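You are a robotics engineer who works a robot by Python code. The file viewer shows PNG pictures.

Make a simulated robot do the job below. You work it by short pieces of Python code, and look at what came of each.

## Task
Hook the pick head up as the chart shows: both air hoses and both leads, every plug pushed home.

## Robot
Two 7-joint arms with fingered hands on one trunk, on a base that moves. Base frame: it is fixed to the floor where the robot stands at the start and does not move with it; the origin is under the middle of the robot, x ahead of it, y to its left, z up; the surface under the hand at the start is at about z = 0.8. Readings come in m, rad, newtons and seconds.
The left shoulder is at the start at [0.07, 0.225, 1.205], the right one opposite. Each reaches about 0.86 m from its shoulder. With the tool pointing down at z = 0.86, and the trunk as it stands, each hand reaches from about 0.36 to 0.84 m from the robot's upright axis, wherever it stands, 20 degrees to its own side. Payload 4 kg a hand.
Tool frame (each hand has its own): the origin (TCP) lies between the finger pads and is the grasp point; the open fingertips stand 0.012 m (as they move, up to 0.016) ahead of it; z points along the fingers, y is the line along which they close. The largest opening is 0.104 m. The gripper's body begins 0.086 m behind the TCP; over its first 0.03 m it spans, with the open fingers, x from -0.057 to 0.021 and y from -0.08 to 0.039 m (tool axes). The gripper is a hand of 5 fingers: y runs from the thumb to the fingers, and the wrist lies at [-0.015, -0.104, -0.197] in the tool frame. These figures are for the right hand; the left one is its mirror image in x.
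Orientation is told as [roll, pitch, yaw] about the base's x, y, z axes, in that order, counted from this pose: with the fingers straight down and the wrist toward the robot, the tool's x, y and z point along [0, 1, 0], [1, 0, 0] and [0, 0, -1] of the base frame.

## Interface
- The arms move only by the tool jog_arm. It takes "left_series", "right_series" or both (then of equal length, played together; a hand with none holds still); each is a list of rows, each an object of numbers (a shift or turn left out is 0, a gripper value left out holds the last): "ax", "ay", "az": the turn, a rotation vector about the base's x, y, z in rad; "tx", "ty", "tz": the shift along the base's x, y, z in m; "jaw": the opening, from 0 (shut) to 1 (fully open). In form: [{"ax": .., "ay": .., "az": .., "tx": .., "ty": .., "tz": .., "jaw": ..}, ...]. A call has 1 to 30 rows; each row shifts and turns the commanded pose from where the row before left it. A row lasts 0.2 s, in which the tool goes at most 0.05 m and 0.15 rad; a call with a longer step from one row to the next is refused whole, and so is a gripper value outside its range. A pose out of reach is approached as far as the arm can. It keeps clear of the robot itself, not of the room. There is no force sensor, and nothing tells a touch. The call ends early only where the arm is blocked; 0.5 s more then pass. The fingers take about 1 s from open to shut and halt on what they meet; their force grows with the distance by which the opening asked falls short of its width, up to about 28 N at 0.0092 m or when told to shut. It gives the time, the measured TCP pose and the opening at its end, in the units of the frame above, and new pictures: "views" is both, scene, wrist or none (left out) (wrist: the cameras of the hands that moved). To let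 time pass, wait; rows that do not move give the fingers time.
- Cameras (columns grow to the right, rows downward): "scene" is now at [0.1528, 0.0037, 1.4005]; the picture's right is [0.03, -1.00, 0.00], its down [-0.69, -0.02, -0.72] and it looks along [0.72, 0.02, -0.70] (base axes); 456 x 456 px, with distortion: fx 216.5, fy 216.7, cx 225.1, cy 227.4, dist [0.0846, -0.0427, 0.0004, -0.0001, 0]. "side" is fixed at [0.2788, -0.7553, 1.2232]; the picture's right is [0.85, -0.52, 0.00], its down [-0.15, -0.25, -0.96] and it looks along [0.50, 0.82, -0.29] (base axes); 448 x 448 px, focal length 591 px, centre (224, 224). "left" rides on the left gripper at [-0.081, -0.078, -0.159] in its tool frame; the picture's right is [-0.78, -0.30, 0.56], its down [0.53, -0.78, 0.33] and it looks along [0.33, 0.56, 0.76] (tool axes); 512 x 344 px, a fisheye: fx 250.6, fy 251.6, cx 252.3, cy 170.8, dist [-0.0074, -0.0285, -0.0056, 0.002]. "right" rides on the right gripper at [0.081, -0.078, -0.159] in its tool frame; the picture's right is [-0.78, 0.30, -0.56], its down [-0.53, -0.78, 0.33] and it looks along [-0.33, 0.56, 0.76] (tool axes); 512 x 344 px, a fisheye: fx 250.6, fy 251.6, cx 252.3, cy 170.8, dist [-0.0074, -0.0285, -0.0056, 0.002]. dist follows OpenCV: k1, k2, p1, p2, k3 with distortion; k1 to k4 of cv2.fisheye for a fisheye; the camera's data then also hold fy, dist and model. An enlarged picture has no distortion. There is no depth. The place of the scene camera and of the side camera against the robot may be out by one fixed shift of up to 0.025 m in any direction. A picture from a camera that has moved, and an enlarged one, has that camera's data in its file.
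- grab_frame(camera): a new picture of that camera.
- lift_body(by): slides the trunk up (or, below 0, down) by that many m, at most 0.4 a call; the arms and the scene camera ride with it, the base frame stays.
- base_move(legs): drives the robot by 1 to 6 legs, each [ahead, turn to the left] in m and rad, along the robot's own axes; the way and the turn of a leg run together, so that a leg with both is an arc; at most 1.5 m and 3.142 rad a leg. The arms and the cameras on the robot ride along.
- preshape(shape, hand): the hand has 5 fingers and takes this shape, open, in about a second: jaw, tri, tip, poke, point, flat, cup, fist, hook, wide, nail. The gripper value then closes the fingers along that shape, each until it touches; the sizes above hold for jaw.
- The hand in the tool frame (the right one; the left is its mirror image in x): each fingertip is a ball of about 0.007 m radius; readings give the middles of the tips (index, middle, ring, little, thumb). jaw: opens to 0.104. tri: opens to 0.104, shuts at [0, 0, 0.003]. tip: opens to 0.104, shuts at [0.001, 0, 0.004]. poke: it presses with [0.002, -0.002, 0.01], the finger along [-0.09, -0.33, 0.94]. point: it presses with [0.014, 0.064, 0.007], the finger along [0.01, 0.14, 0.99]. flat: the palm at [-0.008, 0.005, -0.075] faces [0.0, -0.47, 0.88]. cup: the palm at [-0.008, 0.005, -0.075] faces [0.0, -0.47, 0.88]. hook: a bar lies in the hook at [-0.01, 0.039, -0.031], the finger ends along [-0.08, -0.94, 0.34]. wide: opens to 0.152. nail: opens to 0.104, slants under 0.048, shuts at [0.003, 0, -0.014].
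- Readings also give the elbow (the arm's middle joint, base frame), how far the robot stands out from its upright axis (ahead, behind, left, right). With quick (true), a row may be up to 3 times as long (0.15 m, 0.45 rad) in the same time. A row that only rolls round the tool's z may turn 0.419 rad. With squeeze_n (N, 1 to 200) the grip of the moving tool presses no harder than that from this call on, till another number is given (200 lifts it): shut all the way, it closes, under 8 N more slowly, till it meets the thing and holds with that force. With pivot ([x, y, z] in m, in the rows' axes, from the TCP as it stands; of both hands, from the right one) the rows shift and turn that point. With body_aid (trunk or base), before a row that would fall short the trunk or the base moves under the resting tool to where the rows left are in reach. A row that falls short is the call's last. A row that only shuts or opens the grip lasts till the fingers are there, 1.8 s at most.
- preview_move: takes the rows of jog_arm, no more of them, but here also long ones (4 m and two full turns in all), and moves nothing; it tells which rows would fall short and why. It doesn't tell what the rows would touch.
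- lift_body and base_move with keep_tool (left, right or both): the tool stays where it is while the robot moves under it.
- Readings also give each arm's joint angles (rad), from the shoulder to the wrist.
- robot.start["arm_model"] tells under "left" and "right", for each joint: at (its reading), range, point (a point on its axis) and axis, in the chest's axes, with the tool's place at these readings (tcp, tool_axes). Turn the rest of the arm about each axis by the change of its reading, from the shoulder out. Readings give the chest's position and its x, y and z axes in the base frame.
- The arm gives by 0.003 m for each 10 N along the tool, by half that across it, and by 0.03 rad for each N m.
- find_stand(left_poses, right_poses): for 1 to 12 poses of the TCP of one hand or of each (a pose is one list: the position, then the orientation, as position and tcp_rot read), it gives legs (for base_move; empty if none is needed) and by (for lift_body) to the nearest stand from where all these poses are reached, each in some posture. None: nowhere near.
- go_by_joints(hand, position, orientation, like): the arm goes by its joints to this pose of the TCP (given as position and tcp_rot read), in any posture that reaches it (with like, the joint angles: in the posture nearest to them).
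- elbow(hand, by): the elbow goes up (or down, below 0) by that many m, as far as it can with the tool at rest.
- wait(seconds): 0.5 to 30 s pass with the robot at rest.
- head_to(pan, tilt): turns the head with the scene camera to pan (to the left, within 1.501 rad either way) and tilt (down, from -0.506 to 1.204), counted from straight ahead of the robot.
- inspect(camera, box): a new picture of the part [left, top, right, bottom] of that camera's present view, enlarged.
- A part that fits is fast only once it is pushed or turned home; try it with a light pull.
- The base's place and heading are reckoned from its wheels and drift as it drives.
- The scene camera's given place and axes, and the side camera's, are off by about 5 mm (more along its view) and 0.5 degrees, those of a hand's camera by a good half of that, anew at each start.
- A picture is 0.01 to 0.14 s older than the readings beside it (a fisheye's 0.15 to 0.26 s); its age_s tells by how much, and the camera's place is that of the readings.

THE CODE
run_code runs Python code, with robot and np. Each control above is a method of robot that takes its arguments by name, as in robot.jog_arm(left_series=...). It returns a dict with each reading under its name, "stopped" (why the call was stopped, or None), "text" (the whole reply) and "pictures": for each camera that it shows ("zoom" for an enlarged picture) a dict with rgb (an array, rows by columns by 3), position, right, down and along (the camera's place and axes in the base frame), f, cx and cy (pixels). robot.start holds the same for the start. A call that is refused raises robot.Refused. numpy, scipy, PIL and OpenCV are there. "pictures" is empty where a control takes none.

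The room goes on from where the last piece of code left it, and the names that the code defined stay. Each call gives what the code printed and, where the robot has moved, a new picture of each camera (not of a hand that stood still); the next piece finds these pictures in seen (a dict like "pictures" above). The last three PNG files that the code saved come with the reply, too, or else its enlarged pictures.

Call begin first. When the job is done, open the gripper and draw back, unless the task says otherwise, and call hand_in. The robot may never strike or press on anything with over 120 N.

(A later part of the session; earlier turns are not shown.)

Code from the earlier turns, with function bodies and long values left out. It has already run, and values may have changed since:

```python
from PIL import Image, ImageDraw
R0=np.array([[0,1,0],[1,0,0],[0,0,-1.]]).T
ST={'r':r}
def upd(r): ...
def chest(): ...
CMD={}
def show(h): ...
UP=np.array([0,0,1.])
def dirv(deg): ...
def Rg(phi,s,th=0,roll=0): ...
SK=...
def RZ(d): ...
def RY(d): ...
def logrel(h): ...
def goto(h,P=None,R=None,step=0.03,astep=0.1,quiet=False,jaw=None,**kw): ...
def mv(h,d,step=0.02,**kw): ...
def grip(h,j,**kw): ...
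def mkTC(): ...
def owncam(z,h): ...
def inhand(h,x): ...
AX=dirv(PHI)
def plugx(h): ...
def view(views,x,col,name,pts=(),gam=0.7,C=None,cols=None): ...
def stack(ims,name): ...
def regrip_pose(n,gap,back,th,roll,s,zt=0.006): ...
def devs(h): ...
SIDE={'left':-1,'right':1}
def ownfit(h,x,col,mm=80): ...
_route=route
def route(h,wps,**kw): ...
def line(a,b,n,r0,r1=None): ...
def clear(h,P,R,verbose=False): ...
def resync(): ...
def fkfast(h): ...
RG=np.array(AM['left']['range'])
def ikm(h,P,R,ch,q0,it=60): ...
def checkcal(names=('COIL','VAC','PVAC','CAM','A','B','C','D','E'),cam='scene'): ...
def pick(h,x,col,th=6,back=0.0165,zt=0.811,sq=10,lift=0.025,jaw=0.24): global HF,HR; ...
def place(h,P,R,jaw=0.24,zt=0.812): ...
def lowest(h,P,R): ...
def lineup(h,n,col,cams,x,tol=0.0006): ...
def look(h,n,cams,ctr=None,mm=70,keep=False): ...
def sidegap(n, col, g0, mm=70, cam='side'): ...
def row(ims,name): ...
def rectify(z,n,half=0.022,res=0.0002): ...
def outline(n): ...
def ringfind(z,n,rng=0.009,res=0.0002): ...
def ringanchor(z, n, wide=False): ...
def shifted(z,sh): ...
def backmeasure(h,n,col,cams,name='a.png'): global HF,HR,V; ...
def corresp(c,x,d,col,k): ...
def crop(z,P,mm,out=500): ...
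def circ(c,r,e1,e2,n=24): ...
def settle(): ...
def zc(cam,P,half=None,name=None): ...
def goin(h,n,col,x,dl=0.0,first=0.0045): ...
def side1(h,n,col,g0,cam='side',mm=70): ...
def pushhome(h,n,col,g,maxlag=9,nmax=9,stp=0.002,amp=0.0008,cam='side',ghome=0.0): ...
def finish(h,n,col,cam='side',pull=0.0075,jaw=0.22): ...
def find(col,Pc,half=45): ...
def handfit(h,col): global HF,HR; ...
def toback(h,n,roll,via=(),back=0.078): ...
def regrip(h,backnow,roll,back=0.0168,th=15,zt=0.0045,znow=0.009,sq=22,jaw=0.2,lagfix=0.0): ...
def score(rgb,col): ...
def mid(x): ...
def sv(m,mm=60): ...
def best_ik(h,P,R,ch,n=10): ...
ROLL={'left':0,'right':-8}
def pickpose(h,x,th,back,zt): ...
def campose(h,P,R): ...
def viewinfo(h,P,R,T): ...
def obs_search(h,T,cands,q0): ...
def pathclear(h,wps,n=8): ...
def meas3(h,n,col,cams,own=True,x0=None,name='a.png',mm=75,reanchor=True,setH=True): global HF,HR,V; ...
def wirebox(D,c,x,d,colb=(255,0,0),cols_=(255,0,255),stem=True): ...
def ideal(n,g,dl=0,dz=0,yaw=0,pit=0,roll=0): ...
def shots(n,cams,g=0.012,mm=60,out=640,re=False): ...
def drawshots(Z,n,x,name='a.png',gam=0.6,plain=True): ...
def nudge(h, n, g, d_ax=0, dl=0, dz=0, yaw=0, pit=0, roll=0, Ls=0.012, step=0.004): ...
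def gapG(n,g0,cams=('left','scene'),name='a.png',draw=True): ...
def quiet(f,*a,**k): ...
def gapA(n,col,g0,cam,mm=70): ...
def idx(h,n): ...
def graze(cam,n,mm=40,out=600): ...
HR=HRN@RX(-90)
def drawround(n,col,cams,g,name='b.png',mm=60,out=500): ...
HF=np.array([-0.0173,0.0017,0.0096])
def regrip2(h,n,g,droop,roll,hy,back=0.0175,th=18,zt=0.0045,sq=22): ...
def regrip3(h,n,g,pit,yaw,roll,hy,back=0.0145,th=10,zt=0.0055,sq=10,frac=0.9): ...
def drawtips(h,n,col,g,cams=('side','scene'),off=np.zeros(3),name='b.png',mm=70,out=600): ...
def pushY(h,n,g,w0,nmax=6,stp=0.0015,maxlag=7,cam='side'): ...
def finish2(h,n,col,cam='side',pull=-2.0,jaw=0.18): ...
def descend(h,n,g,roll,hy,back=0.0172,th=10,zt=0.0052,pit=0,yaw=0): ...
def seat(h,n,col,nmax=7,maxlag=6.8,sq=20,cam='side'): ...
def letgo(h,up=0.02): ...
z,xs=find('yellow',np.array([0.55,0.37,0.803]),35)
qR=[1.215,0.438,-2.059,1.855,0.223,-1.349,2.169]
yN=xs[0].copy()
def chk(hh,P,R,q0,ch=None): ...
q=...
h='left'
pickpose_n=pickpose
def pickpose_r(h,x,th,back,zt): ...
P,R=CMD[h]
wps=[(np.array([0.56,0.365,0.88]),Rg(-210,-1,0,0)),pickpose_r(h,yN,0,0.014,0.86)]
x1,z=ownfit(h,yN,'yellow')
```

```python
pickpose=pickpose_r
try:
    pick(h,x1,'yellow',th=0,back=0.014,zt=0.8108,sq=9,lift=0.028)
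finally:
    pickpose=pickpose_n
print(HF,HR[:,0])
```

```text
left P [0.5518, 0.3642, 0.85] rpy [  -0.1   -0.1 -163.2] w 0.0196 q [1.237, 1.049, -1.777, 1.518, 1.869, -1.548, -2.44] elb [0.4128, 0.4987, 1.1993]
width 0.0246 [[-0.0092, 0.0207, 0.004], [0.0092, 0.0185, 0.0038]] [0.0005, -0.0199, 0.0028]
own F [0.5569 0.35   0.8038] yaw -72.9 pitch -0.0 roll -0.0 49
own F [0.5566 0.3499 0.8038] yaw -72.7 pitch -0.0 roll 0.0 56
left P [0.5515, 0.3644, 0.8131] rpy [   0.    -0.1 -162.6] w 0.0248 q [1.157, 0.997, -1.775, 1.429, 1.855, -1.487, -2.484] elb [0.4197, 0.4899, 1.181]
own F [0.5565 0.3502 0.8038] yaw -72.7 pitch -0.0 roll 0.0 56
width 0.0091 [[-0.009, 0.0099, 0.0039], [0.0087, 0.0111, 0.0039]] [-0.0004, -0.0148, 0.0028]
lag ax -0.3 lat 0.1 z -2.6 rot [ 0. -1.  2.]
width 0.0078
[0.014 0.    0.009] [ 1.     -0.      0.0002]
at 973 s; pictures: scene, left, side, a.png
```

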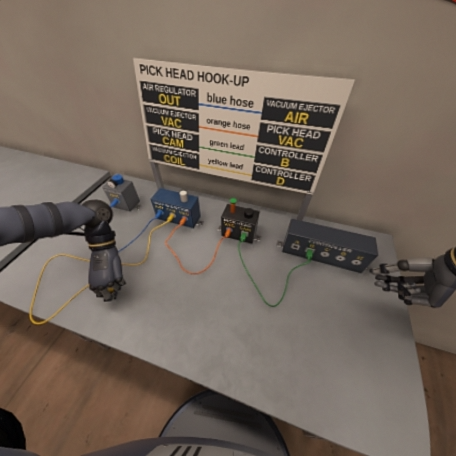

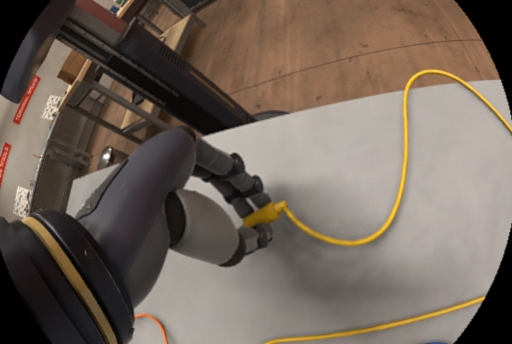

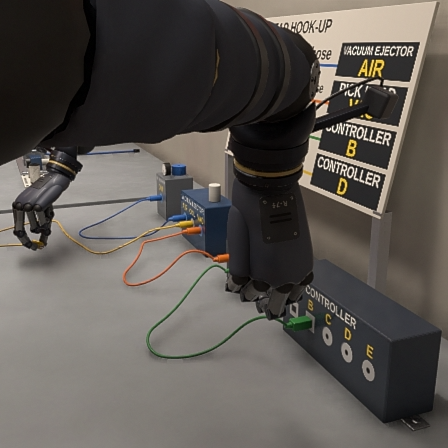

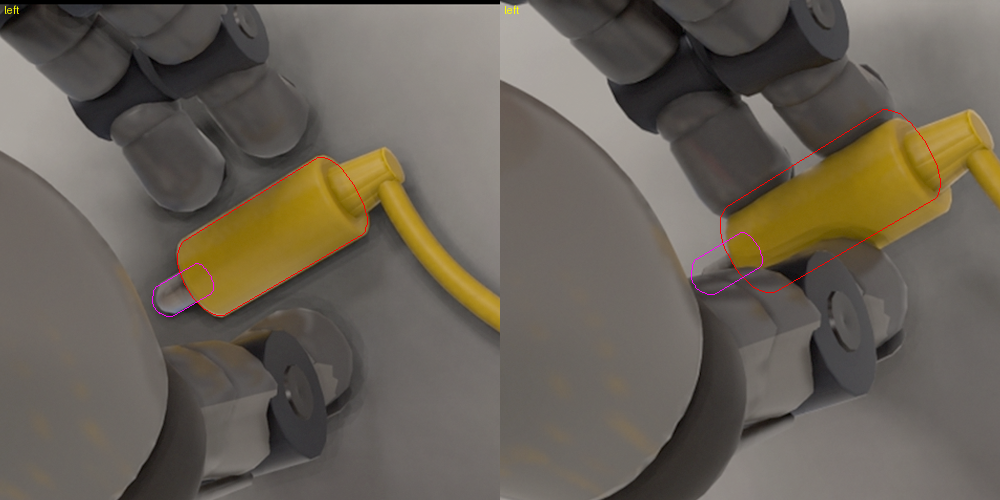

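```python
z_=0.827
wps=[(np.array([0.545,0.30,z_]),Rg(-235,-1,0,0)),(np.array([0.53,0.18,z_]),Rg(-210,-1,0,0)),(np.array([0.51,0.05,z_]),Rg(-185,-1,0,0))]
route(h,wps,step=0.03,astep=0.13)
print(ST['r']['left_grip_width'])
```

```text
left P [0.511, 0.0494, 0.8273] rpy [  0.4  -0.2 -94.9] w 0.0077 q [1.094, 0.75, -1.822, 1.995, 1.25, -0.607, -0.431] elb [0.4671, 0.4319, 1.1391]
0.0077
at 976 s; pictures: scene, left, side
```

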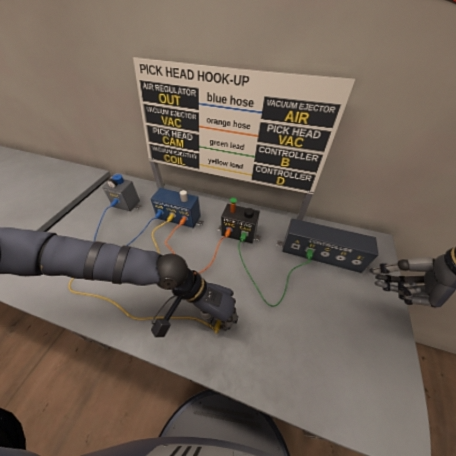

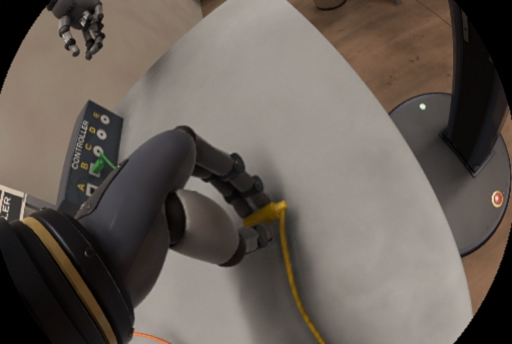

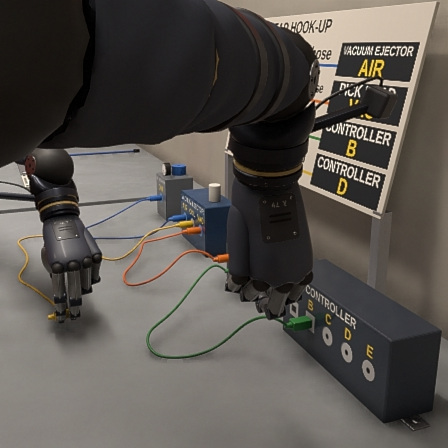

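```python
wps=[(np.array([0.485,-0.12,z_]),Rg(-175,-1,0,0)),(np.array([0.505,-0.10,z_]),Rg(-150,-1,0,0)),(np.array([0.545,-0.035,z_]),Rg(-125,-1,0,0))]
route(h,wps,step=0.03,astep=0.13);print(ST['r']['left_grip_width'])
P,R=CMD[h];goto(h,np.r_[P[:2],0.8135],R,step=0.005,gain=0,quiet=True)
upd(robot.jog_arm(left_series=[{'jaw':0.24},{}]))
mv(h,[0,0,0.06],step=0.012,quiet=True)
route(h,[(np.array([0.60,0.20,0.96]),Rg(-100,-1,6,0))])
z,xs=find('yellow',np.array([0.54,-0.04,0.803]),45)
view([z]*len(xs),xs,'yellow','a.png')
```

```text
left P [0.545, -0.036, 0.8279] rpy [ -0.3  -0.1 -34.9] w 0.0077 q [0.625, 0.44, -1.428, 2.016, 0.18, -1.236, 0.93] elb [0.4248, 0.3425, 1.0128]
0.0077
left P [0.5998, 0.2012, 0.9598] rpy [ -6.1  -0.2 -10. ] w 0.0267 q [0.684, 1.173, -1.012, 2.356, 0.668, -1.138, 1.051] elb [0.3402, 0.5211, 1.1599]
yellow F [ 0.5574 -0.037   0.8038] yaw 29.8 pitch -0.0 roll -0.0 [-0.2358 -0.3191  0.8038] 57
at 985 s; pictures: scene, left, side, a.png
```

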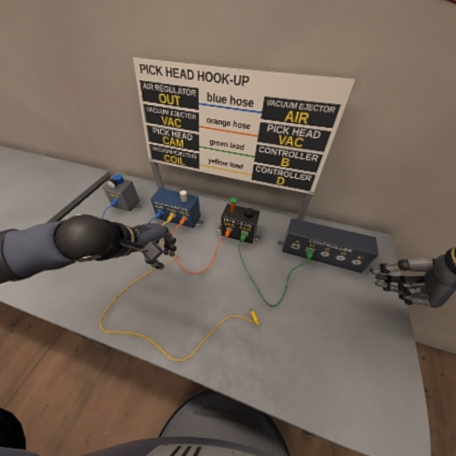

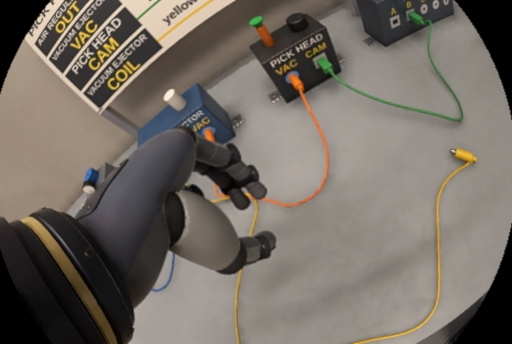

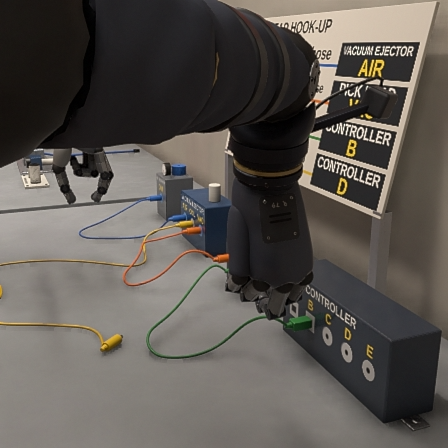

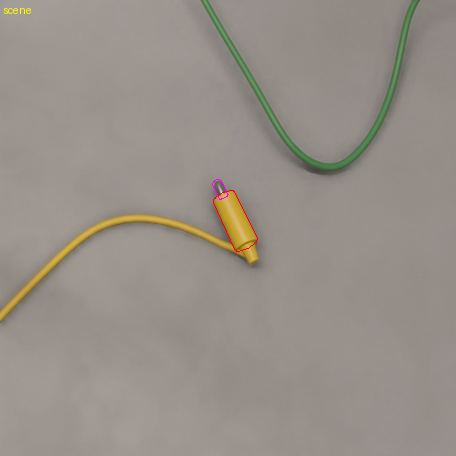

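```python
yN=xs[0].copy()
cp,cR=chest()
for dz in(0,0.06,0.12):
    for ph,rl in((30,0),(30,6),(40,0),(40,6),(50,0)):
        print(dz,ph,rl,chk('right',np.r_[yN[:2]-0.016*dirv(30)[:2],0.813],Rg(ph,1,6,rl),[1,0.2,-1.9,1.9,0.5,-1.9,2.7],(cp+[0,0,dz],cR))[1])
for dx in(-0.08,-0.14):
    for ph,rl in((0,0),(15,0),(30,0)):
        print('base',dx,ph,rl,chk('right',np.r_[yN[:2]-0.016*dirv(30)[:2],0.813],Rg(ph,1,6,rl),[1,0.2,-1.9,1.9,0.5,-1.9,2.7],(cp+[dx,0,0],cR))[1])
```

```text
0 30 0 e0.000 m0.04 [ 1.   0.2 -1.9  1.8  0.6 -2.   2.9] el[ 0.52 -0.27  1.08]
0 30 6 e0.000 m0.10 [ 1.   0.3 -1.8  1.9  0.6 -1.9  2.8] el[ 0.51 -0.29  1.07]
0 40 0 e0.000 m0.11 [ 1.   0.2 -1.9  1.9  0.6 -1.9  2.8] el[ 0.52 -0.28  1.09]
0 40 6 e0.000 m0.18 [ 1.   0.3 -1.9  1.9  0.6 -1.8  2.7] el[ 0.51 -0.3   1.09]
0 50 0 e0.000 m0.17 [ 1.1  0.3 -2.   2.   0.5 -1.8  2.6] el[ 0.52 -0.29  1.09]
0.06 30 0 e0.000 m0.09 [ 0.8  0.2 -1.7  1.7  0.3 -1.9  2.7] el[ 0.46 -0.27  1.08]
0.06 30 6 e0.000 m0.16 [ 0.7  0.3 -1.7  1.7  0.3 -1.9  2.6] el[ 0.45 -0.29  1.08]
0.06 40 0 e0.000 m0.15 [ 0.8  0.2 -1.8  1.7  0.3 -1.9  2.5] el[ 0.46 -0.29  1.08]
0.06 40 6 e0.000 m0.23 [ 0.8  0.3 -1.7  1.8  0.3 -1.8  2.5] el[ 0.46 -0.31  1.09]
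0.06 50 0 e0.000 m0.22 [ 0.7  0.3 -1.8  1.8  0.2 -1.8  2.4] el[ 0.46 -0.31  1.08]
0.12 30 0 e0.000 m0.21 [ 0.4  0.2 -1.4  1.5 -0.1 -1.8  2.4] el[ 0.38 -0.26  1.08]
0.12 30 6 e0.000 m0.28 [ 0.5  0.2 -1.4  1.5  0.1 -1.7  2.4] el[ 0.39 -0.28  1.09]
0.12 40 0 e0.000 m0.28 [ 0.5  0.2 -1.5  1.5 -0.  -1.7  2.3] el[ 0.39 -0.28  1.09]
0.12 40 6 e0.000 m0.36 [ 0.5  0.3 -1.6  1.6  0.1 -1.7  2.4] el[ 0.41 -0.3   1.1 ]
0.12 50 0 e0.000 m0.37 [ 0.5  0.3 -1.6  1.6 -0.1 -1.6  2.3] el[ 0.4 -0.3  1.1]
base -0.08 0 0 e0.000 m0.01 [ 1.   0.1 -1.6  1.4  0.8 -2.   3. ] el[ 0.44 -0.23  1.08]
base -0.08 15 0 e0.000 m0.12 [ 1.1  0.1 -1.8  1.5  0.8 -1.9  2.9] el[ 0.45 -0.25  1.1 ]
base -0.08 30 0 e0.000 m0.21 [ 1.1  0.2 -1.9  1.6  0.7 -1.8  2.7] el[ 0.45 -0.27  1.11]
base -0.14 0 0 e0.000 m0.15 [ 1.1  0.  -1.7  1.2  0.9 -1.8  2.9] el[ 0.4  -0.21  1.11]
base -0.14 15 0 e0.000 m0.24 [ 1.1  0.1 -1.8  1.3  0.8 -1.8  2.7] el[ 0.4  -0.23  1.12]
base -0.14 30 0 e0.000 m0.32 [ 1.2  0.1 -1.8  1.4  0.7 -1.7  2.6] el[ 0.4  -0.25  1.12]
at 985 s; pictures: none, as the robot has not moved
```

```python
upd(robot.lift_body(by=0.10));resync();print(ST['r']['chest position']);show('left');show('right')
route('left',[(np.array([0.62,0.36,1.03]),Rg(-80,-1,6,0))])
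h='right';ROLL['right']=0
xx=yN.copy();xx[3]=np.radians(33)
Pp,Rp=pickpose(h,xx,6,-0.005,0.86)
wps=[(np.array([0.60,-0.20,1.0]),Rg(30,1,6,20)),(Pp+[0,0,0.05],Rp),(Pp,Rp)]
pathclear(h,wps);route(h,wps)
grip(h,0.24)
x1,z=ownfit(h,yN,'yellow',mm=110);view([z],x1,'yellow','a.png')
```

```text
[0.1745, -0.0014, 1.3622]
left P [0.6002, 0.2027, 1.0589] rpy [ -6.   -0.2 -10.1] w 0.0267 q [0.705, 1.175, -1.04, 2.351, 0.663, -1.129, 1.058] elb [0.3415, 0.5197, 1.2587]
right P [0.6183, -0.3016, 1.0774] rpy [   6.1   50.2 -100. ] w 0.0205 q [0.824, 1.363, -0.997, 2.047, 1.466, -1.271, 2.449] elb [0.3111, -0.5459, 1.3133]
left P [0.6202, 0.3598, 1.029] rpy [-6.5  0.2 10. ] w 0.0267 q [0.552, 1.487, -0.997, 2.157, 0.668, -0.82, 1.223] elb [0.2761, 0.5514, 1.3298]
path clear 0.161 low 0.048
right P [0.5604, -0.0337, 0.8635] rpy [  6.1  -0.3 -57.1] w 0.0205 q [0.815, 0.175, -1.763, 1.646, 0.382, -1.892, 2.641] elb [0.4783, -0.2683, 1.133]
width 0.0244 [[0.0086, 0.0199, 0.0045], [-0.0087, 0.02, 0.0039]] [0.0007, -0.0199, 0.0029]
own F [ 0.5559 -0.0382  0.8038] yaw 29.6 pitch -0.0 roll 0.0 17
at 994 s; pictures: scene, right, left, side, a.png
```

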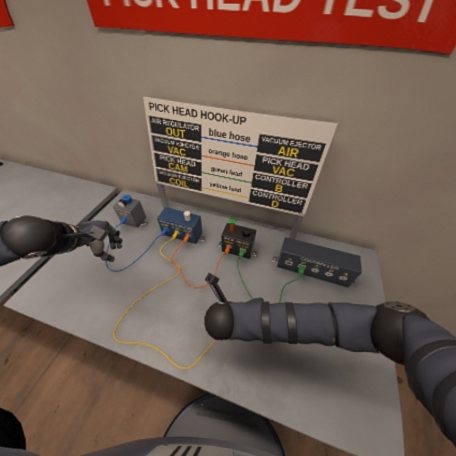

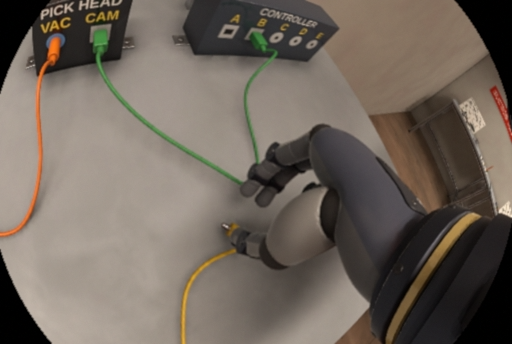

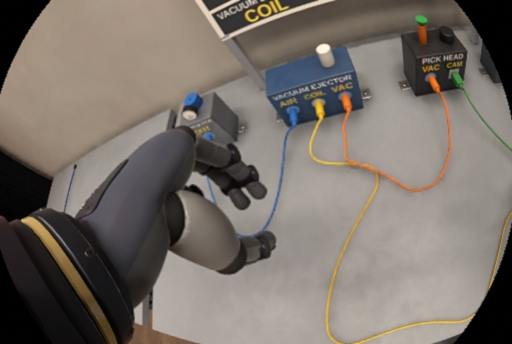

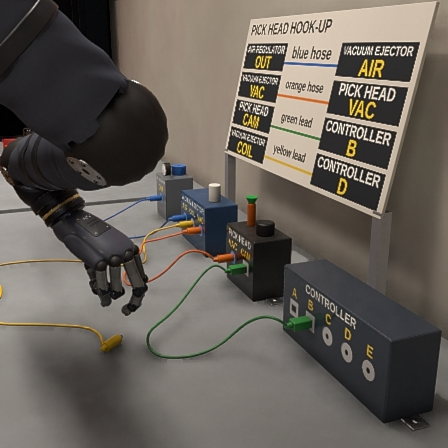

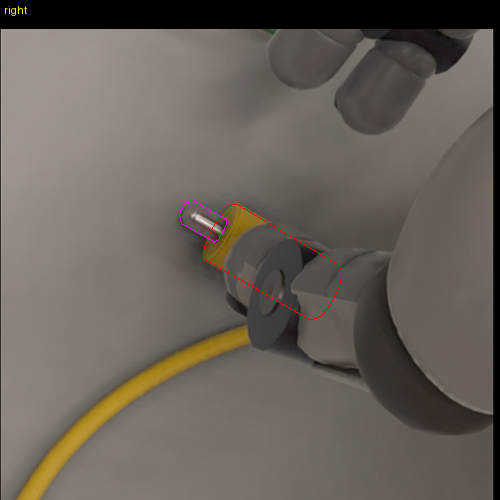

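```python
P,R=pickpose(h,x1,6,-0.003,0.822);goto(h,P,R,step=0.01,quiet=True);logrel(h);mkTC()
x1,z=ownfit(h,x1,'yellow',mm=100)
P,R=pickpose(h,x1,6,-0.003,0.8135);goto(h,P,R,step=0.004,gain=0,quiet=True);print(*devs(h)[:2])
x2,z2=ownfit(h,x1,'yellow',mm=100)
Pc=x1[:3]-0.015*dirv(30)
zs=crop(zc('side',Pc),Pc,100)
view([z,z2,zs],[x1,x2,None],'yellow','a.png')
```

```text
own F [ 0.5571 -0.0385  0.8038] yaw 30.0 pitch -0.0 roll -0.0 42
lag ax -1.0 lat 0.5 z 0.4 rot [-5. -1.  4.]
own F [ 0.5561 -0.038   0.8038] yaw 30.0 pitch -0.0 roll -0.0 37
at 997 s; pictures: scene, right, side, a.png
```

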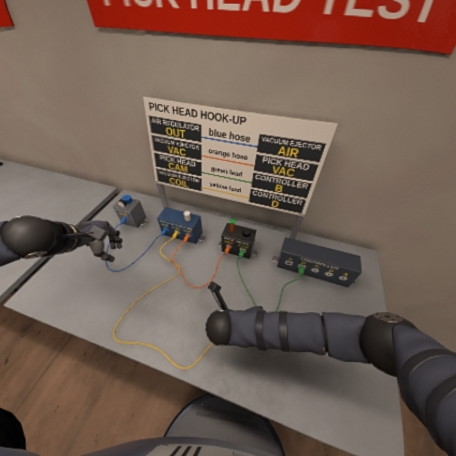

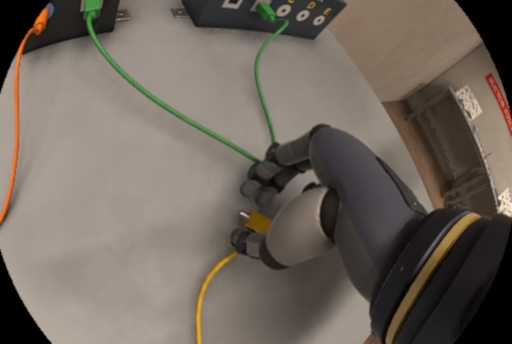

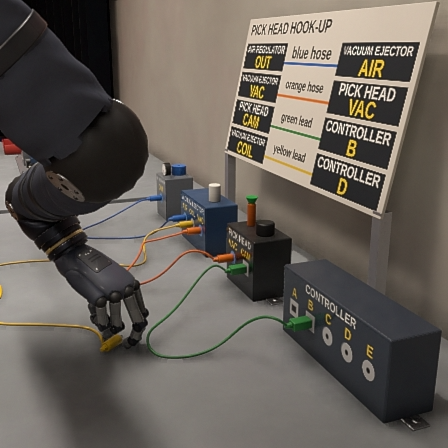

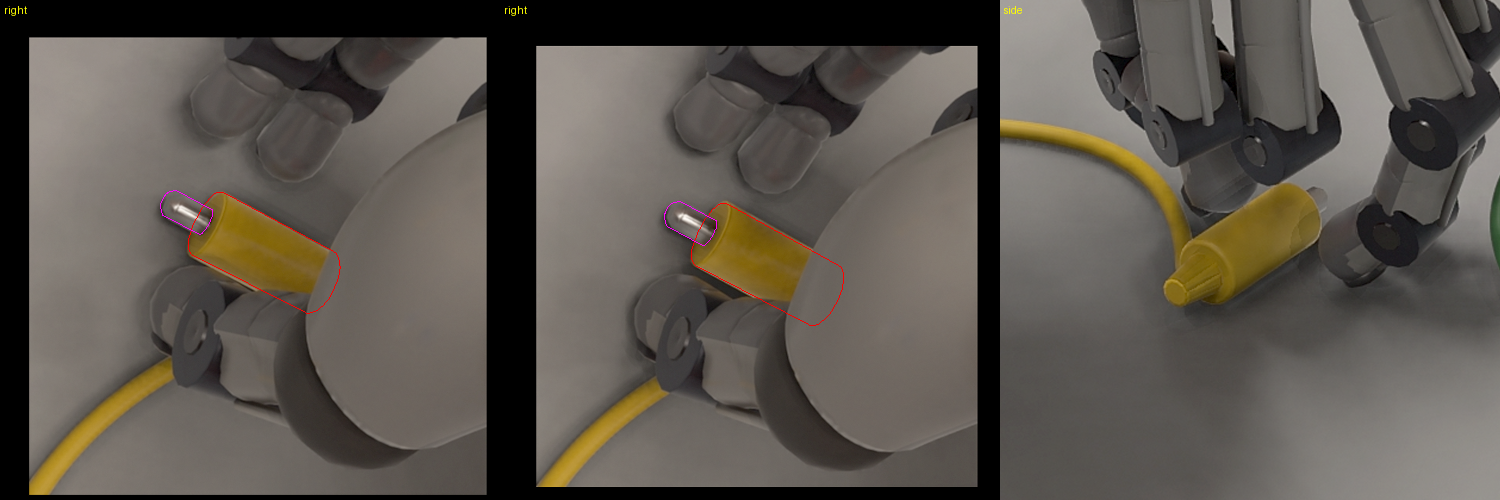

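```python
ims=[]
for d in(0.010,0.009):
    mv(h,-d*dirv(30),step=0.003,gain=0,quiet=True);print(*devs(h)[:2])
    x2,z2=ownfit(h,x2,'yellow',mm=100);print(inhand(h,x2)[0])
    view([z2,crop(zc('side',Pc),Pc,100)],[x2,None],'yellow','a.png');ims.append(Image.open('a.png').copy())
stack(ims,'a.png')
```

```text
lag ax -1.0 lat 0.1 z -1.1 rot [-4. -1.  6.]
own F [ 0.5557 -0.0425  0.8038] yaw 24.6 pitch 0.0 roll -0.0 53
[0.0036 0.0028 0.0102]
lag ax 0.5 lat -0.2 z -1.3 rot [-4. -1.  4.]
own F [ 0.554  -0.0503  0.8038] yaw 15.3 pitch -0.0 roll -0.0 39
[0.0072 0.0087 0.0106]
at 1001 s; pictures: scene, right, side, a.png
```

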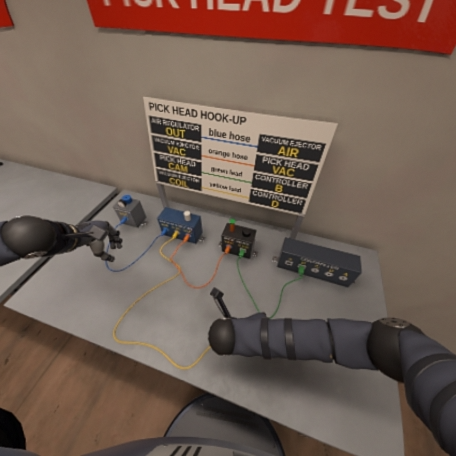

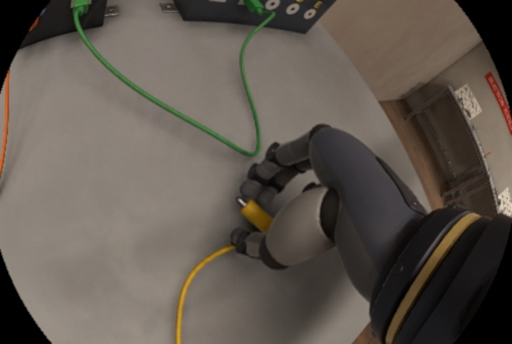

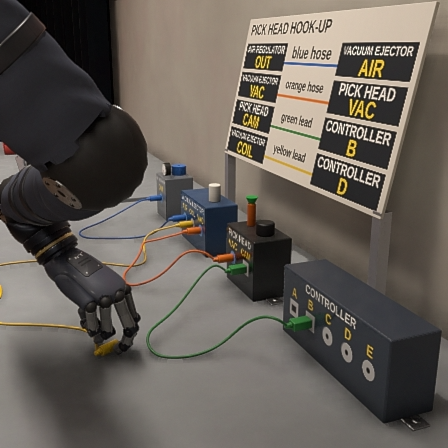

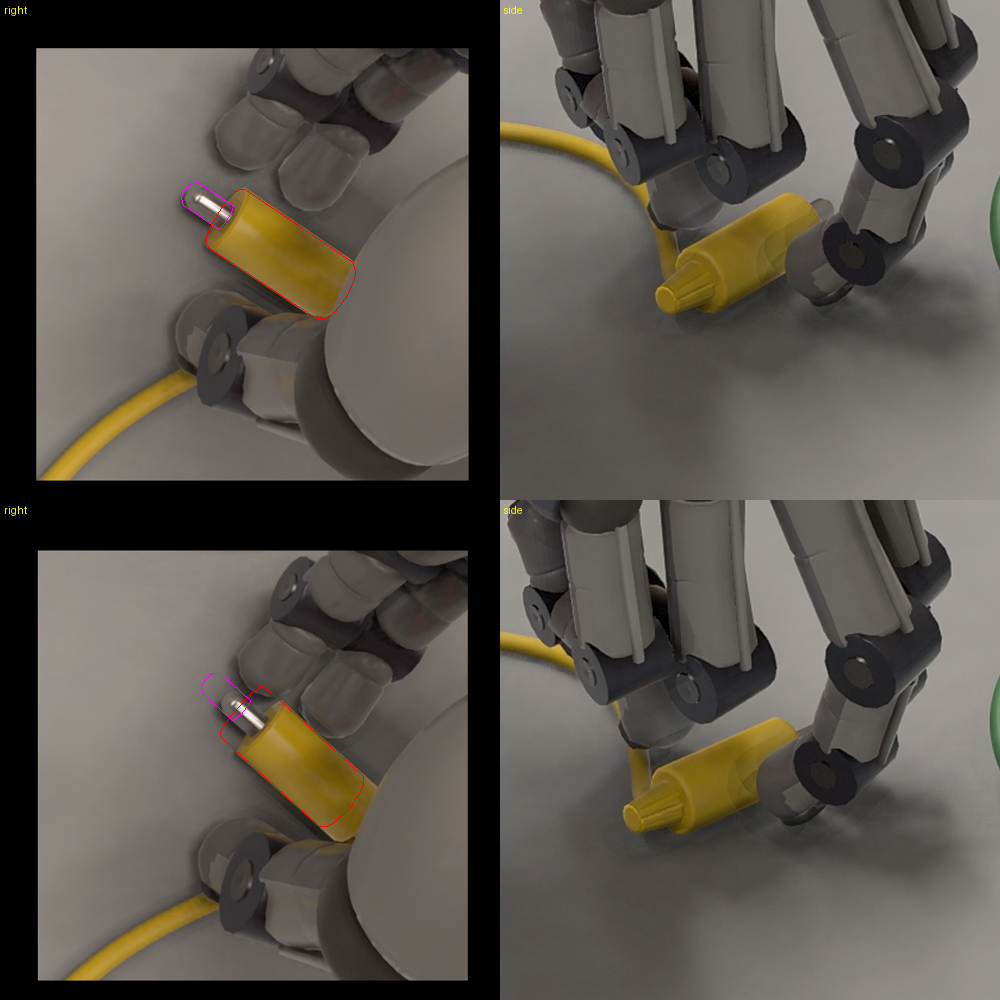

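```python
cp,cR=chest();print(cp,ST['r']['trunk travel left (down, up)'])
q0=ST['r']['right_joint angles']
for dz in(0,0.04,0.07):
    for ph,rl in((-10,0),(-10,6),(0,0),(0,6),(8,0)):
        print(dz,ph,rl,chk('right',np.r_[0.535,-0.06,0.813],Rg(ph,1,6,rl),q0,(cp+[0,0,dz],cR))[1])
for xy in((0.56,-0.15),(0.60,-0.28),(0.55,-0.25)):
    for ph in(-10,0):
        print(xy,ph,chk('right',np.r_[xy,0.813],Rg(ph,1,6,0),q0,(cp+[0,0,0.06],cR))[1])
```

```text
[ 0.1728 -0.0015  1.3622] [-0.856, 0.084]
0 -10 0 e0.000 m0.12 [ 0.  -0.3 -0.6  1.3 -0.7 -1.9  2.3] el[ 0.27 -0.13  1.05]
0 -10 6 e0.000 m0.15 [ 0.  -0.2 -0.6  1.4 -0.6 -1.9  2.3] el[ 0.26 -0.15  1.04]
0 0 0 e0.000 m0.17 [-0.  -0.2 -0.6  1.4 -0.7 -1.8  2.2] el[ 0.26 -0.15  1.04]
0 0 6 e0.000 m0.17 [ 0.  -0.1 -0.7  1.5 -0.6 -1.8  2.2] el[ 0.26 -0.17  1.04]
0 8 0 e0.000 m0.15 [ 0.  -0.1 -0.8  1.5 -0.6 -1.9  2.2] el[ 0.27 -0.18  1.04]
0.04 -10 0 e0.000 m0.18 [ 0.1 -0.2 -0.7  1.2 -0.6 -1.8  2.5] el[ 0.29 -0.15  1.08]
0.04 -10 6 e0.000 m0.22 [ 0.1 -0.1 -0.7  1.3 -0.5 -1.8  2.5] el[ 0.28 -0.17  1.08]
0.04 0 0 e0.000 m0.21 [ 0.1 -0.1 -0.8  1.2 -0.6 -1.8  2.4] el[ 0.29 -0.17  1.08]
0.04 0 6 e0.000 m0.24 [ 0.1 -0.1 -0.8  1.3 -0.4 -1.8  2.4] el[ 0.28 -0.19  1.08]
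0.04 8 0 e0.000 m0.22 [ 0.1 -0.1 -0.9  1.3 -0.5 -1.8  2.3] el[ 0.29 -0.19  1.08]
0.07 -10 0 e0.000 m0.22 [ 0.2 -0.2 -0.8  1.  -0.5 -1.8  2.6] el[ 0.31 -0.15  1.12]
0.07 -10 6 e0.000 m0.28 [ 0.1 -0.1 -0.7  1.2 -0.4 -1.7  2.5] el[ 0.3  -0.17  1.11]
0.07 0 0 e0.000 m0.27 [ 0.2 -0.1 -0.9  1.1 -0.4 -1.7  2.5] el[ 0.31 -0.18  1.11]
0.07 0 6 e0.000 m0.31 [ 0.1 -0.  -0.9  1.2 -0.4 -1.7  2.5] el[ 0.3  -0.2   1.11]
0.07 8 0 e0.000 m0.29 [ 0.2 -0.  -1.   1.2 -0.4 -1.7  2.4] el[ 0.31 -0.2   1.11]
(0.56, -0.15) -10 e0.000 m0.25 [ 0.1 -0.  -0.6  1.2 -0.4 -1.8  2.4] el[ 0.3  -0.21  1.1 ]
(0.56, -0.15) 0 e0.000 m0.27 [ 0.2  0.1 -0.8  1.3 -0.3 -1.7  2.4] el[ 0.31 -0.25  1.1 ]
(0.6, -0.28) -10 e0.000 m0.34 [ 0.3  0.4 -0.9  1.3 -0.  -1.7  2.5] el[ 0.35 -0.33  1.13]
(0.6, -0.28) 0 e0.000 m0.41 [ 0.3  0.5 -1.   1.3  0.1 -1.6  2.5] el[ 0.35 -0.36  1.14]
(0.55, -0.25) -10 e0.000 m0.29 [ 0.1  0.3 -0.6  1.4 -0.3 -1.7  2.4] el[ 0.28 -0.3   1.1 ]
(0.55, -0.25) 0 e0.000 m0.34 [ 0.1  0.4 -0.8  1.5 -0.2 -1.7  2.4] el[ 0.3  -0.34  1.12]
at 1001 s; pictures: none, as the robot has not moved
```

```python
xa=x2.copy();xa[:3]-=0.004*dirv(15)
print(inhand(h,xa)[0])
P,R=CMD[h];R1=Rg(18,1,6,0);G=xa[:3]-0.005*dirv(15)-0.008*R1[:,2]
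route(h,[(np.r_[G[:2],0.8138],R1)],step=0.003,astep=0.05,gain=0)
grip(h,0.0,squeeze_n=6)
cone=xa[:3]-0.0365*dirv(15);P,R=CMD[h];Q=RZ(-18)
P2=cone+Q@(P-cone);P2[2]=0.8155
route(h,[(P2,Q@R)],step=0.004,astep=0.05,gain=0)
mv(h,[0,0,-0.001],gain=0,quiet=True)
grip(h,0.22)
xb=np.r_[cone+0.0365*dirv(-3),np.radians(-3),0,0]
x2,z2=ownfit(h,xb,'yellow',mm=100);print(inhand(h,x2)[0])
view([z2,crop(zc('side',Pc),Pc,100)],[x2,None],'yellow','a.png')
```

```text
[0.0033 0.0076 0.0102]
right P [0.5459, -0.0533, 0.8154] rpy [  5.9  -0.3 -72. ] w 0.0248 q [0.7, 0.15, -1.71, 1.482, 0.389, -1.88, 2.806] elb [0.4508, -0.2589, 1.1064]
width 0.0071 [[0.0084, 0.0066, 0.0042], [-0.0089, 0.0092, 0.0041]] [-0.0004, -0.0124, 0.0034]
right P [0.5456, -0.0617, 0.8159] rpy [  5.9  -0.2 -89.8] w 0.0053 q [0.641, 0.122, -1.553, 1.391, 0.443, -1.96, 2.957] elb [0.4384, -0.2464, 1.0986]
width 0.0222 [[0.0077, 0.0184, 0.0037], [-0.0092, 0.0188, 0.0038]] [0.0015, -0.0199, 0.003]
own F [ 0.548  -0.0617  0.8038] yaw -13.0 pitch 0.0 roll 0.0 39
[ 0.0014 -0.0007  0.011 ]
at 1008 s; pictures: scene, right, side, a.png
```

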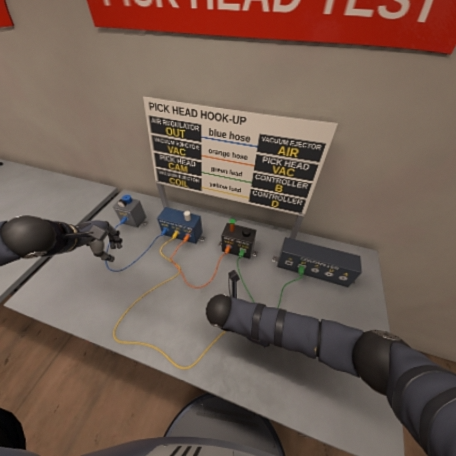

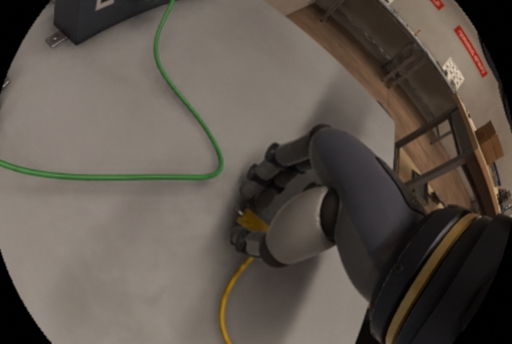

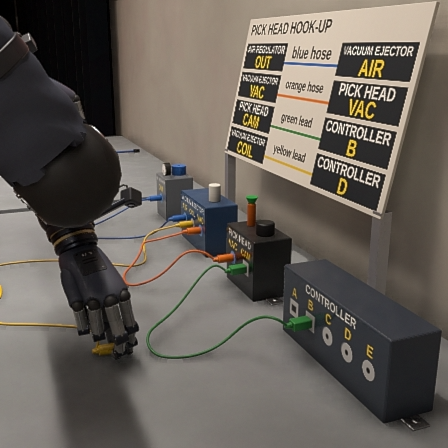

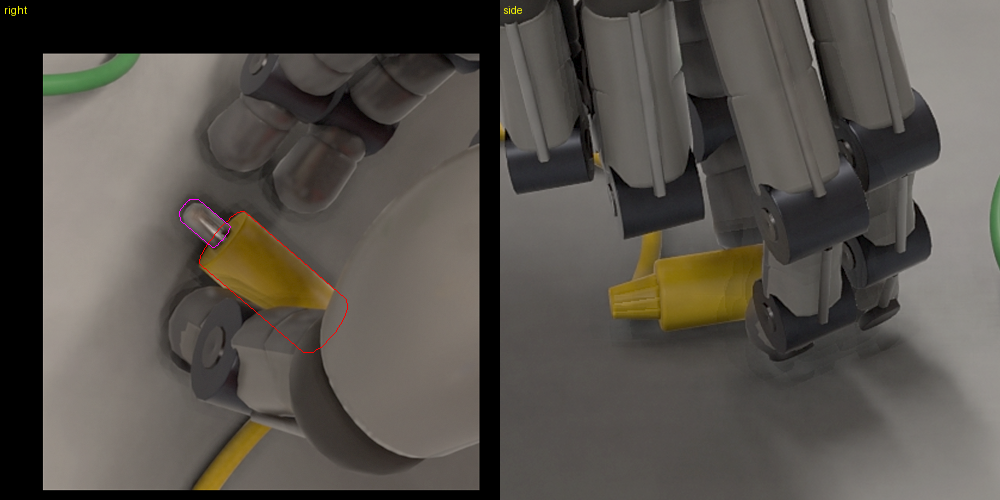

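```python
route(h,[(CMD[h][0]+[0,0,0.03],None)],step=0.008)
upd(robot.lift_body(by=0.06));resync();show('right')
r=upd(robot.elbow(hand='right',by=-0.04));resync();show('right');print(ST['r']['chest position'])
xx=x2.copy();xx[3]=np.radians(-8)
Pp,Rp=pickpose(h,xx,6,0.0155,0.85)
print(_route(h,[(Pp,Rp),(Pp+[0,0,-0.037],Rp)],go=False))
route(h,[(Pp,Rp)],step=0.02)
x2,z2=ownfit(h,x2,'yellow',mm=100);view([z2],x2,'yellow','a.png')
```

```text
right P [0.5477, -0.0618, 0.8433] rpy [  5.9  -0.2 -89.8] w 0.0222 q [0.712, 0.143, -1.593, 1.482, 0.539, -2.011, 3.011] elb [0.4563, -0.252, 1.1138]
right P [0.5471, -0.0608, 0.903] rpy [  5.9  -0.2 -89.8] w 0.0222 q [0.709, 0.143, -1.59, 1.484, 0.536, -2.014, 3.011] elb [0.4573, -0.2542, 1.1686]
right P [0.5471, -0.0611, 0.9034] rpy [  5.9  -0.1 -89.8] w 0.0222 q [0.71, 0.143, -1.59, 1.485, 0.538, -2.014, 3.011] elb [0.4566, -0.2545, 1.1702]
[0.1732, -0.0022, 1.4205]
True
right P [0.5315, -0.0597, 0.8501] rpy [  5.7  -0.2 -97.9] w 0.0222 q [0.543, 0.07, -1.454, 1.271, 0.38, -1.946, 3.005] elb [0.4183, -0.2301, 1.1392]
own F [ 0.5489 -0.0607  0.8038] yaw -13.5 pitch 0.0 roll 0.0 46
at 1013 s; pictures: scene, right, left, side, a.png
```

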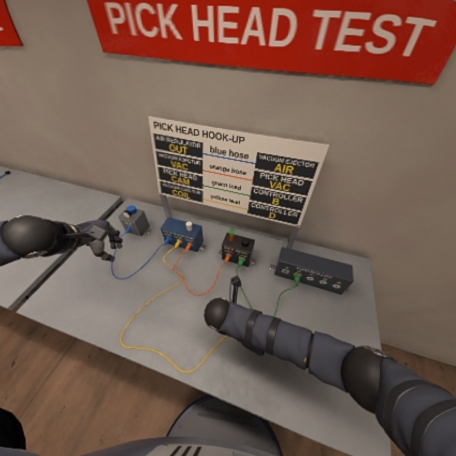

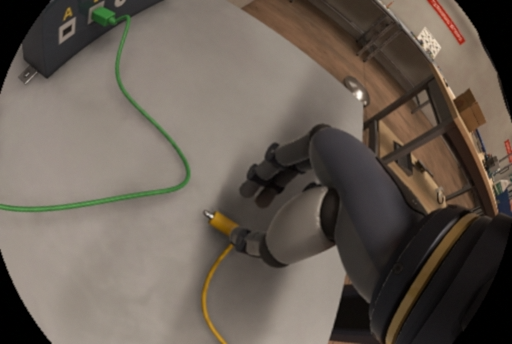

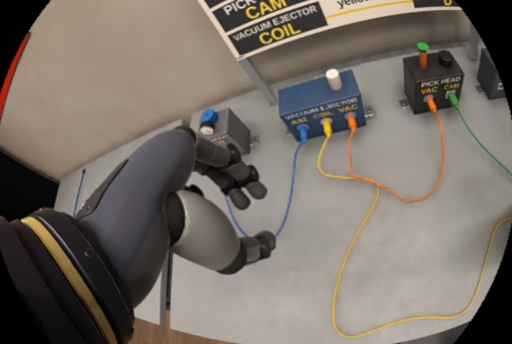

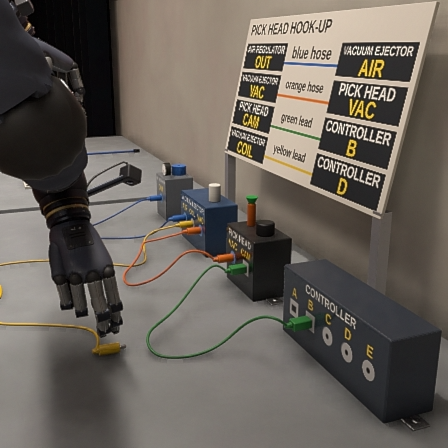

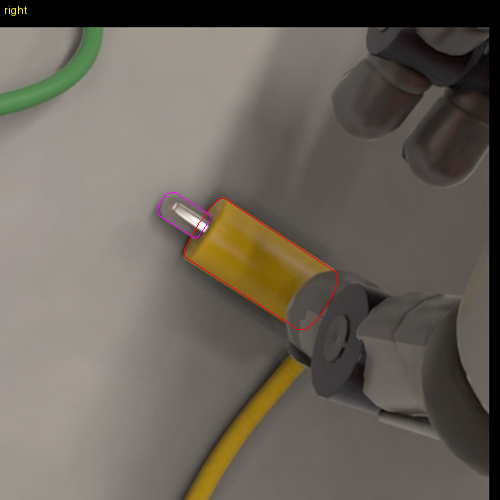

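```python
for roll in(10,20):
    for g_ in(0.07,0.0):
        P,R=regrip_pose('D',g_,0.016,8,roll,1,0.008);print(roll,g_,chk('right',P,R,ST['r']['right_joint angles'])[1],round(clear('right',P,R),3))
Ro=RZ(-80)@RY(-50)@R0;Po=np.array([0.72,-0.11,0.94]);print(viewinfo('left',Po,Ro,SK['D']-0.01*AX),chk('left',Po,Ro,ST['r']['left_joint angles'])[1])
def pickpose_c(h,x,th,back,zt):
    ph=np.degrees(x[3]);R=Rg(max(ph,-10),SIDE[h],th,0);G=x[:3]-back*dirv(ph)-0.008*R[:,2]
    return np.r_[G[:2],zt],R
P,R=pickpose_c(h,x2,6,0.0155,0.822);route(h,[(P,R)],step=0.01);logrel(h);mkTC()
x2,z=ownfit(h,x2,'yellow')
P,R=pickpose_c(h,x2,6,0.0155,0.8122);goto(h,P,R,step=0.004,gain=0,quiet=True);print(*devs(h)[:2])
x2,z2=ownfit(h,x2,'yellow');print(inhand(h,x2)[0])
view([z2,crop(zc('side',x2[:3]-0.015*AX),x2[:3]-0.015*AX,100)],[x2,None],'yellow','a.png')
```

```text
10 0.07 e0.000 m0.43 [ 0.5  0.5 -0.9  1.3  0.3 -1.6  2.5] el[ 0.39 -0.36  1.16] 0.067
10 0.0 e0.000 m0.52 [ 0.7  0.4 -1.1  1.   0.4 -1.4  2.4] el[ 0.45 -0.34  1.19] -0.003
20 0.07 e0.000 m0.56 [ 0.4  0.6 -0.9  1.4  0.4 -1.4  2.4] el[ 0.37 -0.39  1.17] 0.067
20 0.0 e0.000 m0.59 [ 0.7  0.5 -1.   1.   0.6 -1.3  2.4] el[ 0.44 -0.37  1.19] -0.003
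{'cam': array([0.611, 0.046, 0.982]), 'dist': np.float64(0.386), 'off': np.float64(18.7), 'dirB': array([ 0.49, -0.8 , -0.35]), 'occ': np.float64(0.036), 'clear': np.float64(0.06), 'low': np.float64(0.115)} e0.000 m-0.14 [ 0.8 -0.  -1.3  0.3 -0.2  1.1  0.8] el[0.47 0.19 1.19]
right P [0.5329, -0.0581, 0.8229] rpy [   6.2   -0.2 -100. ] w 0.0222 q [0.522, 0.024, -1.449, 1.134, 0.358, -1.862, 3.012] elb [0.4081, -0.2136, 1.1369]
own F [ 0.5488 -0.0607  0.8038] yaw -13.9 pitch 0.0 roll 0.0 51
lag ax 0.3 lat 0.2 z -0.5 rot [ 3. -4.  1.]
own F [ 0.5491 -0.0609  0.8038] yaw -13.5 pitch -0.0 roll 0.0 56
[0.0156 0.0012 0.0101]
at 1016 s; pictures: scene, right, side, a.png
```

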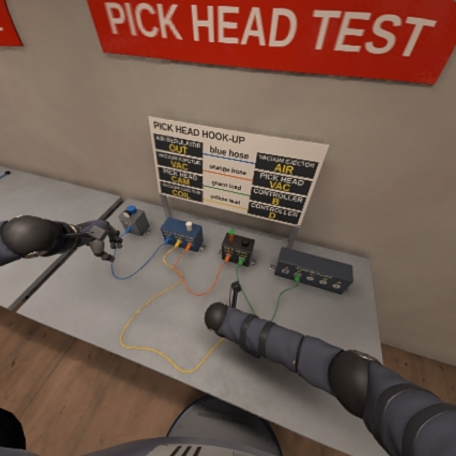

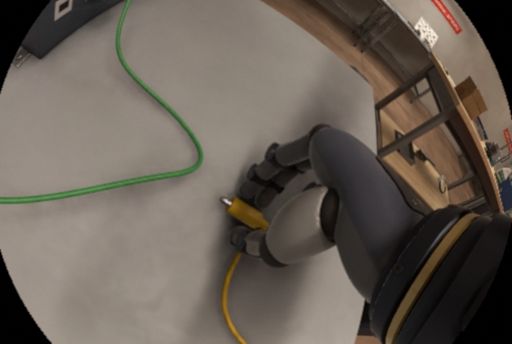

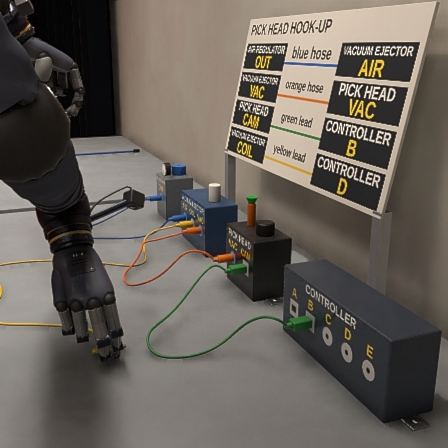

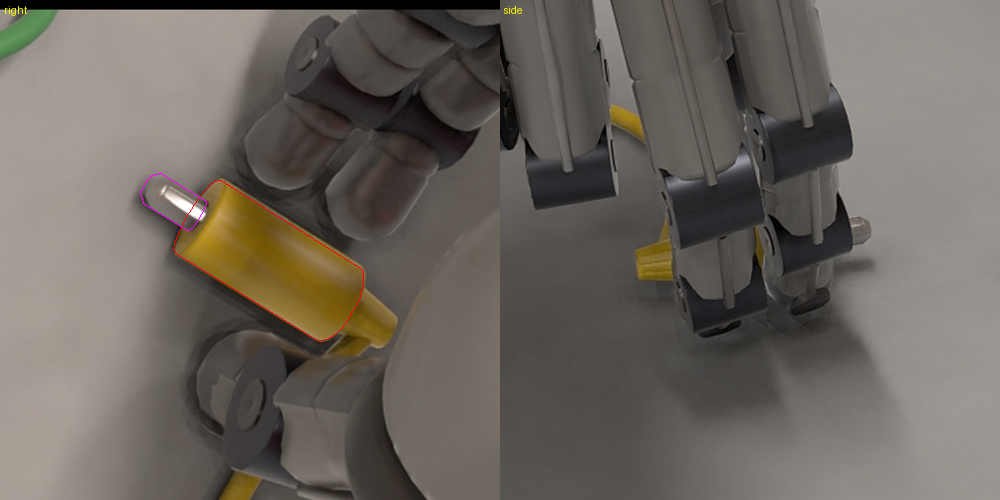

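```python
for Po in([0.70,-0.07,0.96],[0.69,-0.09,0.96],[0.68,-0.08,0.95]):
    print(viewinfo('left',np.array(Po),Ro,SK['D']-0.01*AX),chk('left',Po,Ro,ST['r']['left_joint angles'])[1])
mv(h,[0,0,-0.0015],gain=0,quiet=True);print(*devs(h)[:2])
grip(h,0.0,squeeze_n=9);print(*devs(h)[:2])
HF,HR=inhand(h,np.r_[x2[:3],np.radians(-10),0,0]);HF=np.array([HF[0],0,0.009])
mv(h,[0,0,0.025],step=0.007,gain=0,quiet=True)
handfit(h,'yellow');x0=plugx(h);print(ST['r']['right_grip_width'])
view([crop(owncam(zc(h,x0[:3]),h),x0[:3],70),crop(zc('side',x0[:3]-0.015*AX),x0[:3]-0.015*AX,80)],x0,'yellow','a.png')
```

```text
{'cam': array([0.591, 0.086, 1.002]), 'dist': np.float64(0.435), 'off': np.float64(18.8), 'dirB': array([ 0.49, -0.79, -0.36]), 'occ': np.float64(0.035), 'clear': np.float64(0.096), 'low': np.float64(0.135)} e0.000 m0.35 [ 0.7  0.2 -1.3  0.8 -0.3  0.9  0.9] el[0.46 0.29 1.18]
{'cam': array([0.581, 0.066, 1.002]), 'dist': np.float64(0.422), 'off': np.float64(18.7), 'dirB': array([ 0.53, -0.77, -0.37]), 'occ': np.float64(0.028), 'clear': np.float64(0.098), 'low': np.float64(0.135)} e0.000 m0.39 [ 0.7  0.2 -1.2  0.8 -0.3  0.8  0.9] el[0.45 0.28 1.17]
{'cam': array([0.571, 0.076, 0.992]), 'dist': np.float64(0.43), 'off': np.float64(16.7), 'dirB': array([ 0.54, -0.77, -0.34]), 'occ': np.float64(0.025), 'clear': np.float64(0.102), 'low': np.float64(0.125)} e0.000 m0.41 [ 0.6  0.2 -1.2  0.9 -0.3  0.8  0.9] el[0.44 0.28 1.16]
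lag ax -0.2 lat 0.5 z -2.0 rot [ 2. -2.  1.]
width 0.0106 [[0.0092, 0.0119, 0.004], [-0.0091, 0.0126, 0.0026]] [-0.0002, -0.0118, 0.003]
lag ax -0.4 lat 0.4 z -1.6 rot [ 4. -2.  1.]
in hand [ 0.0156 -0.0005  0.009 ] [ 0.9923 -0.0204  0.1221] 40
0.0102
at 1020 s; pictures: scene, right, side, a.png
```

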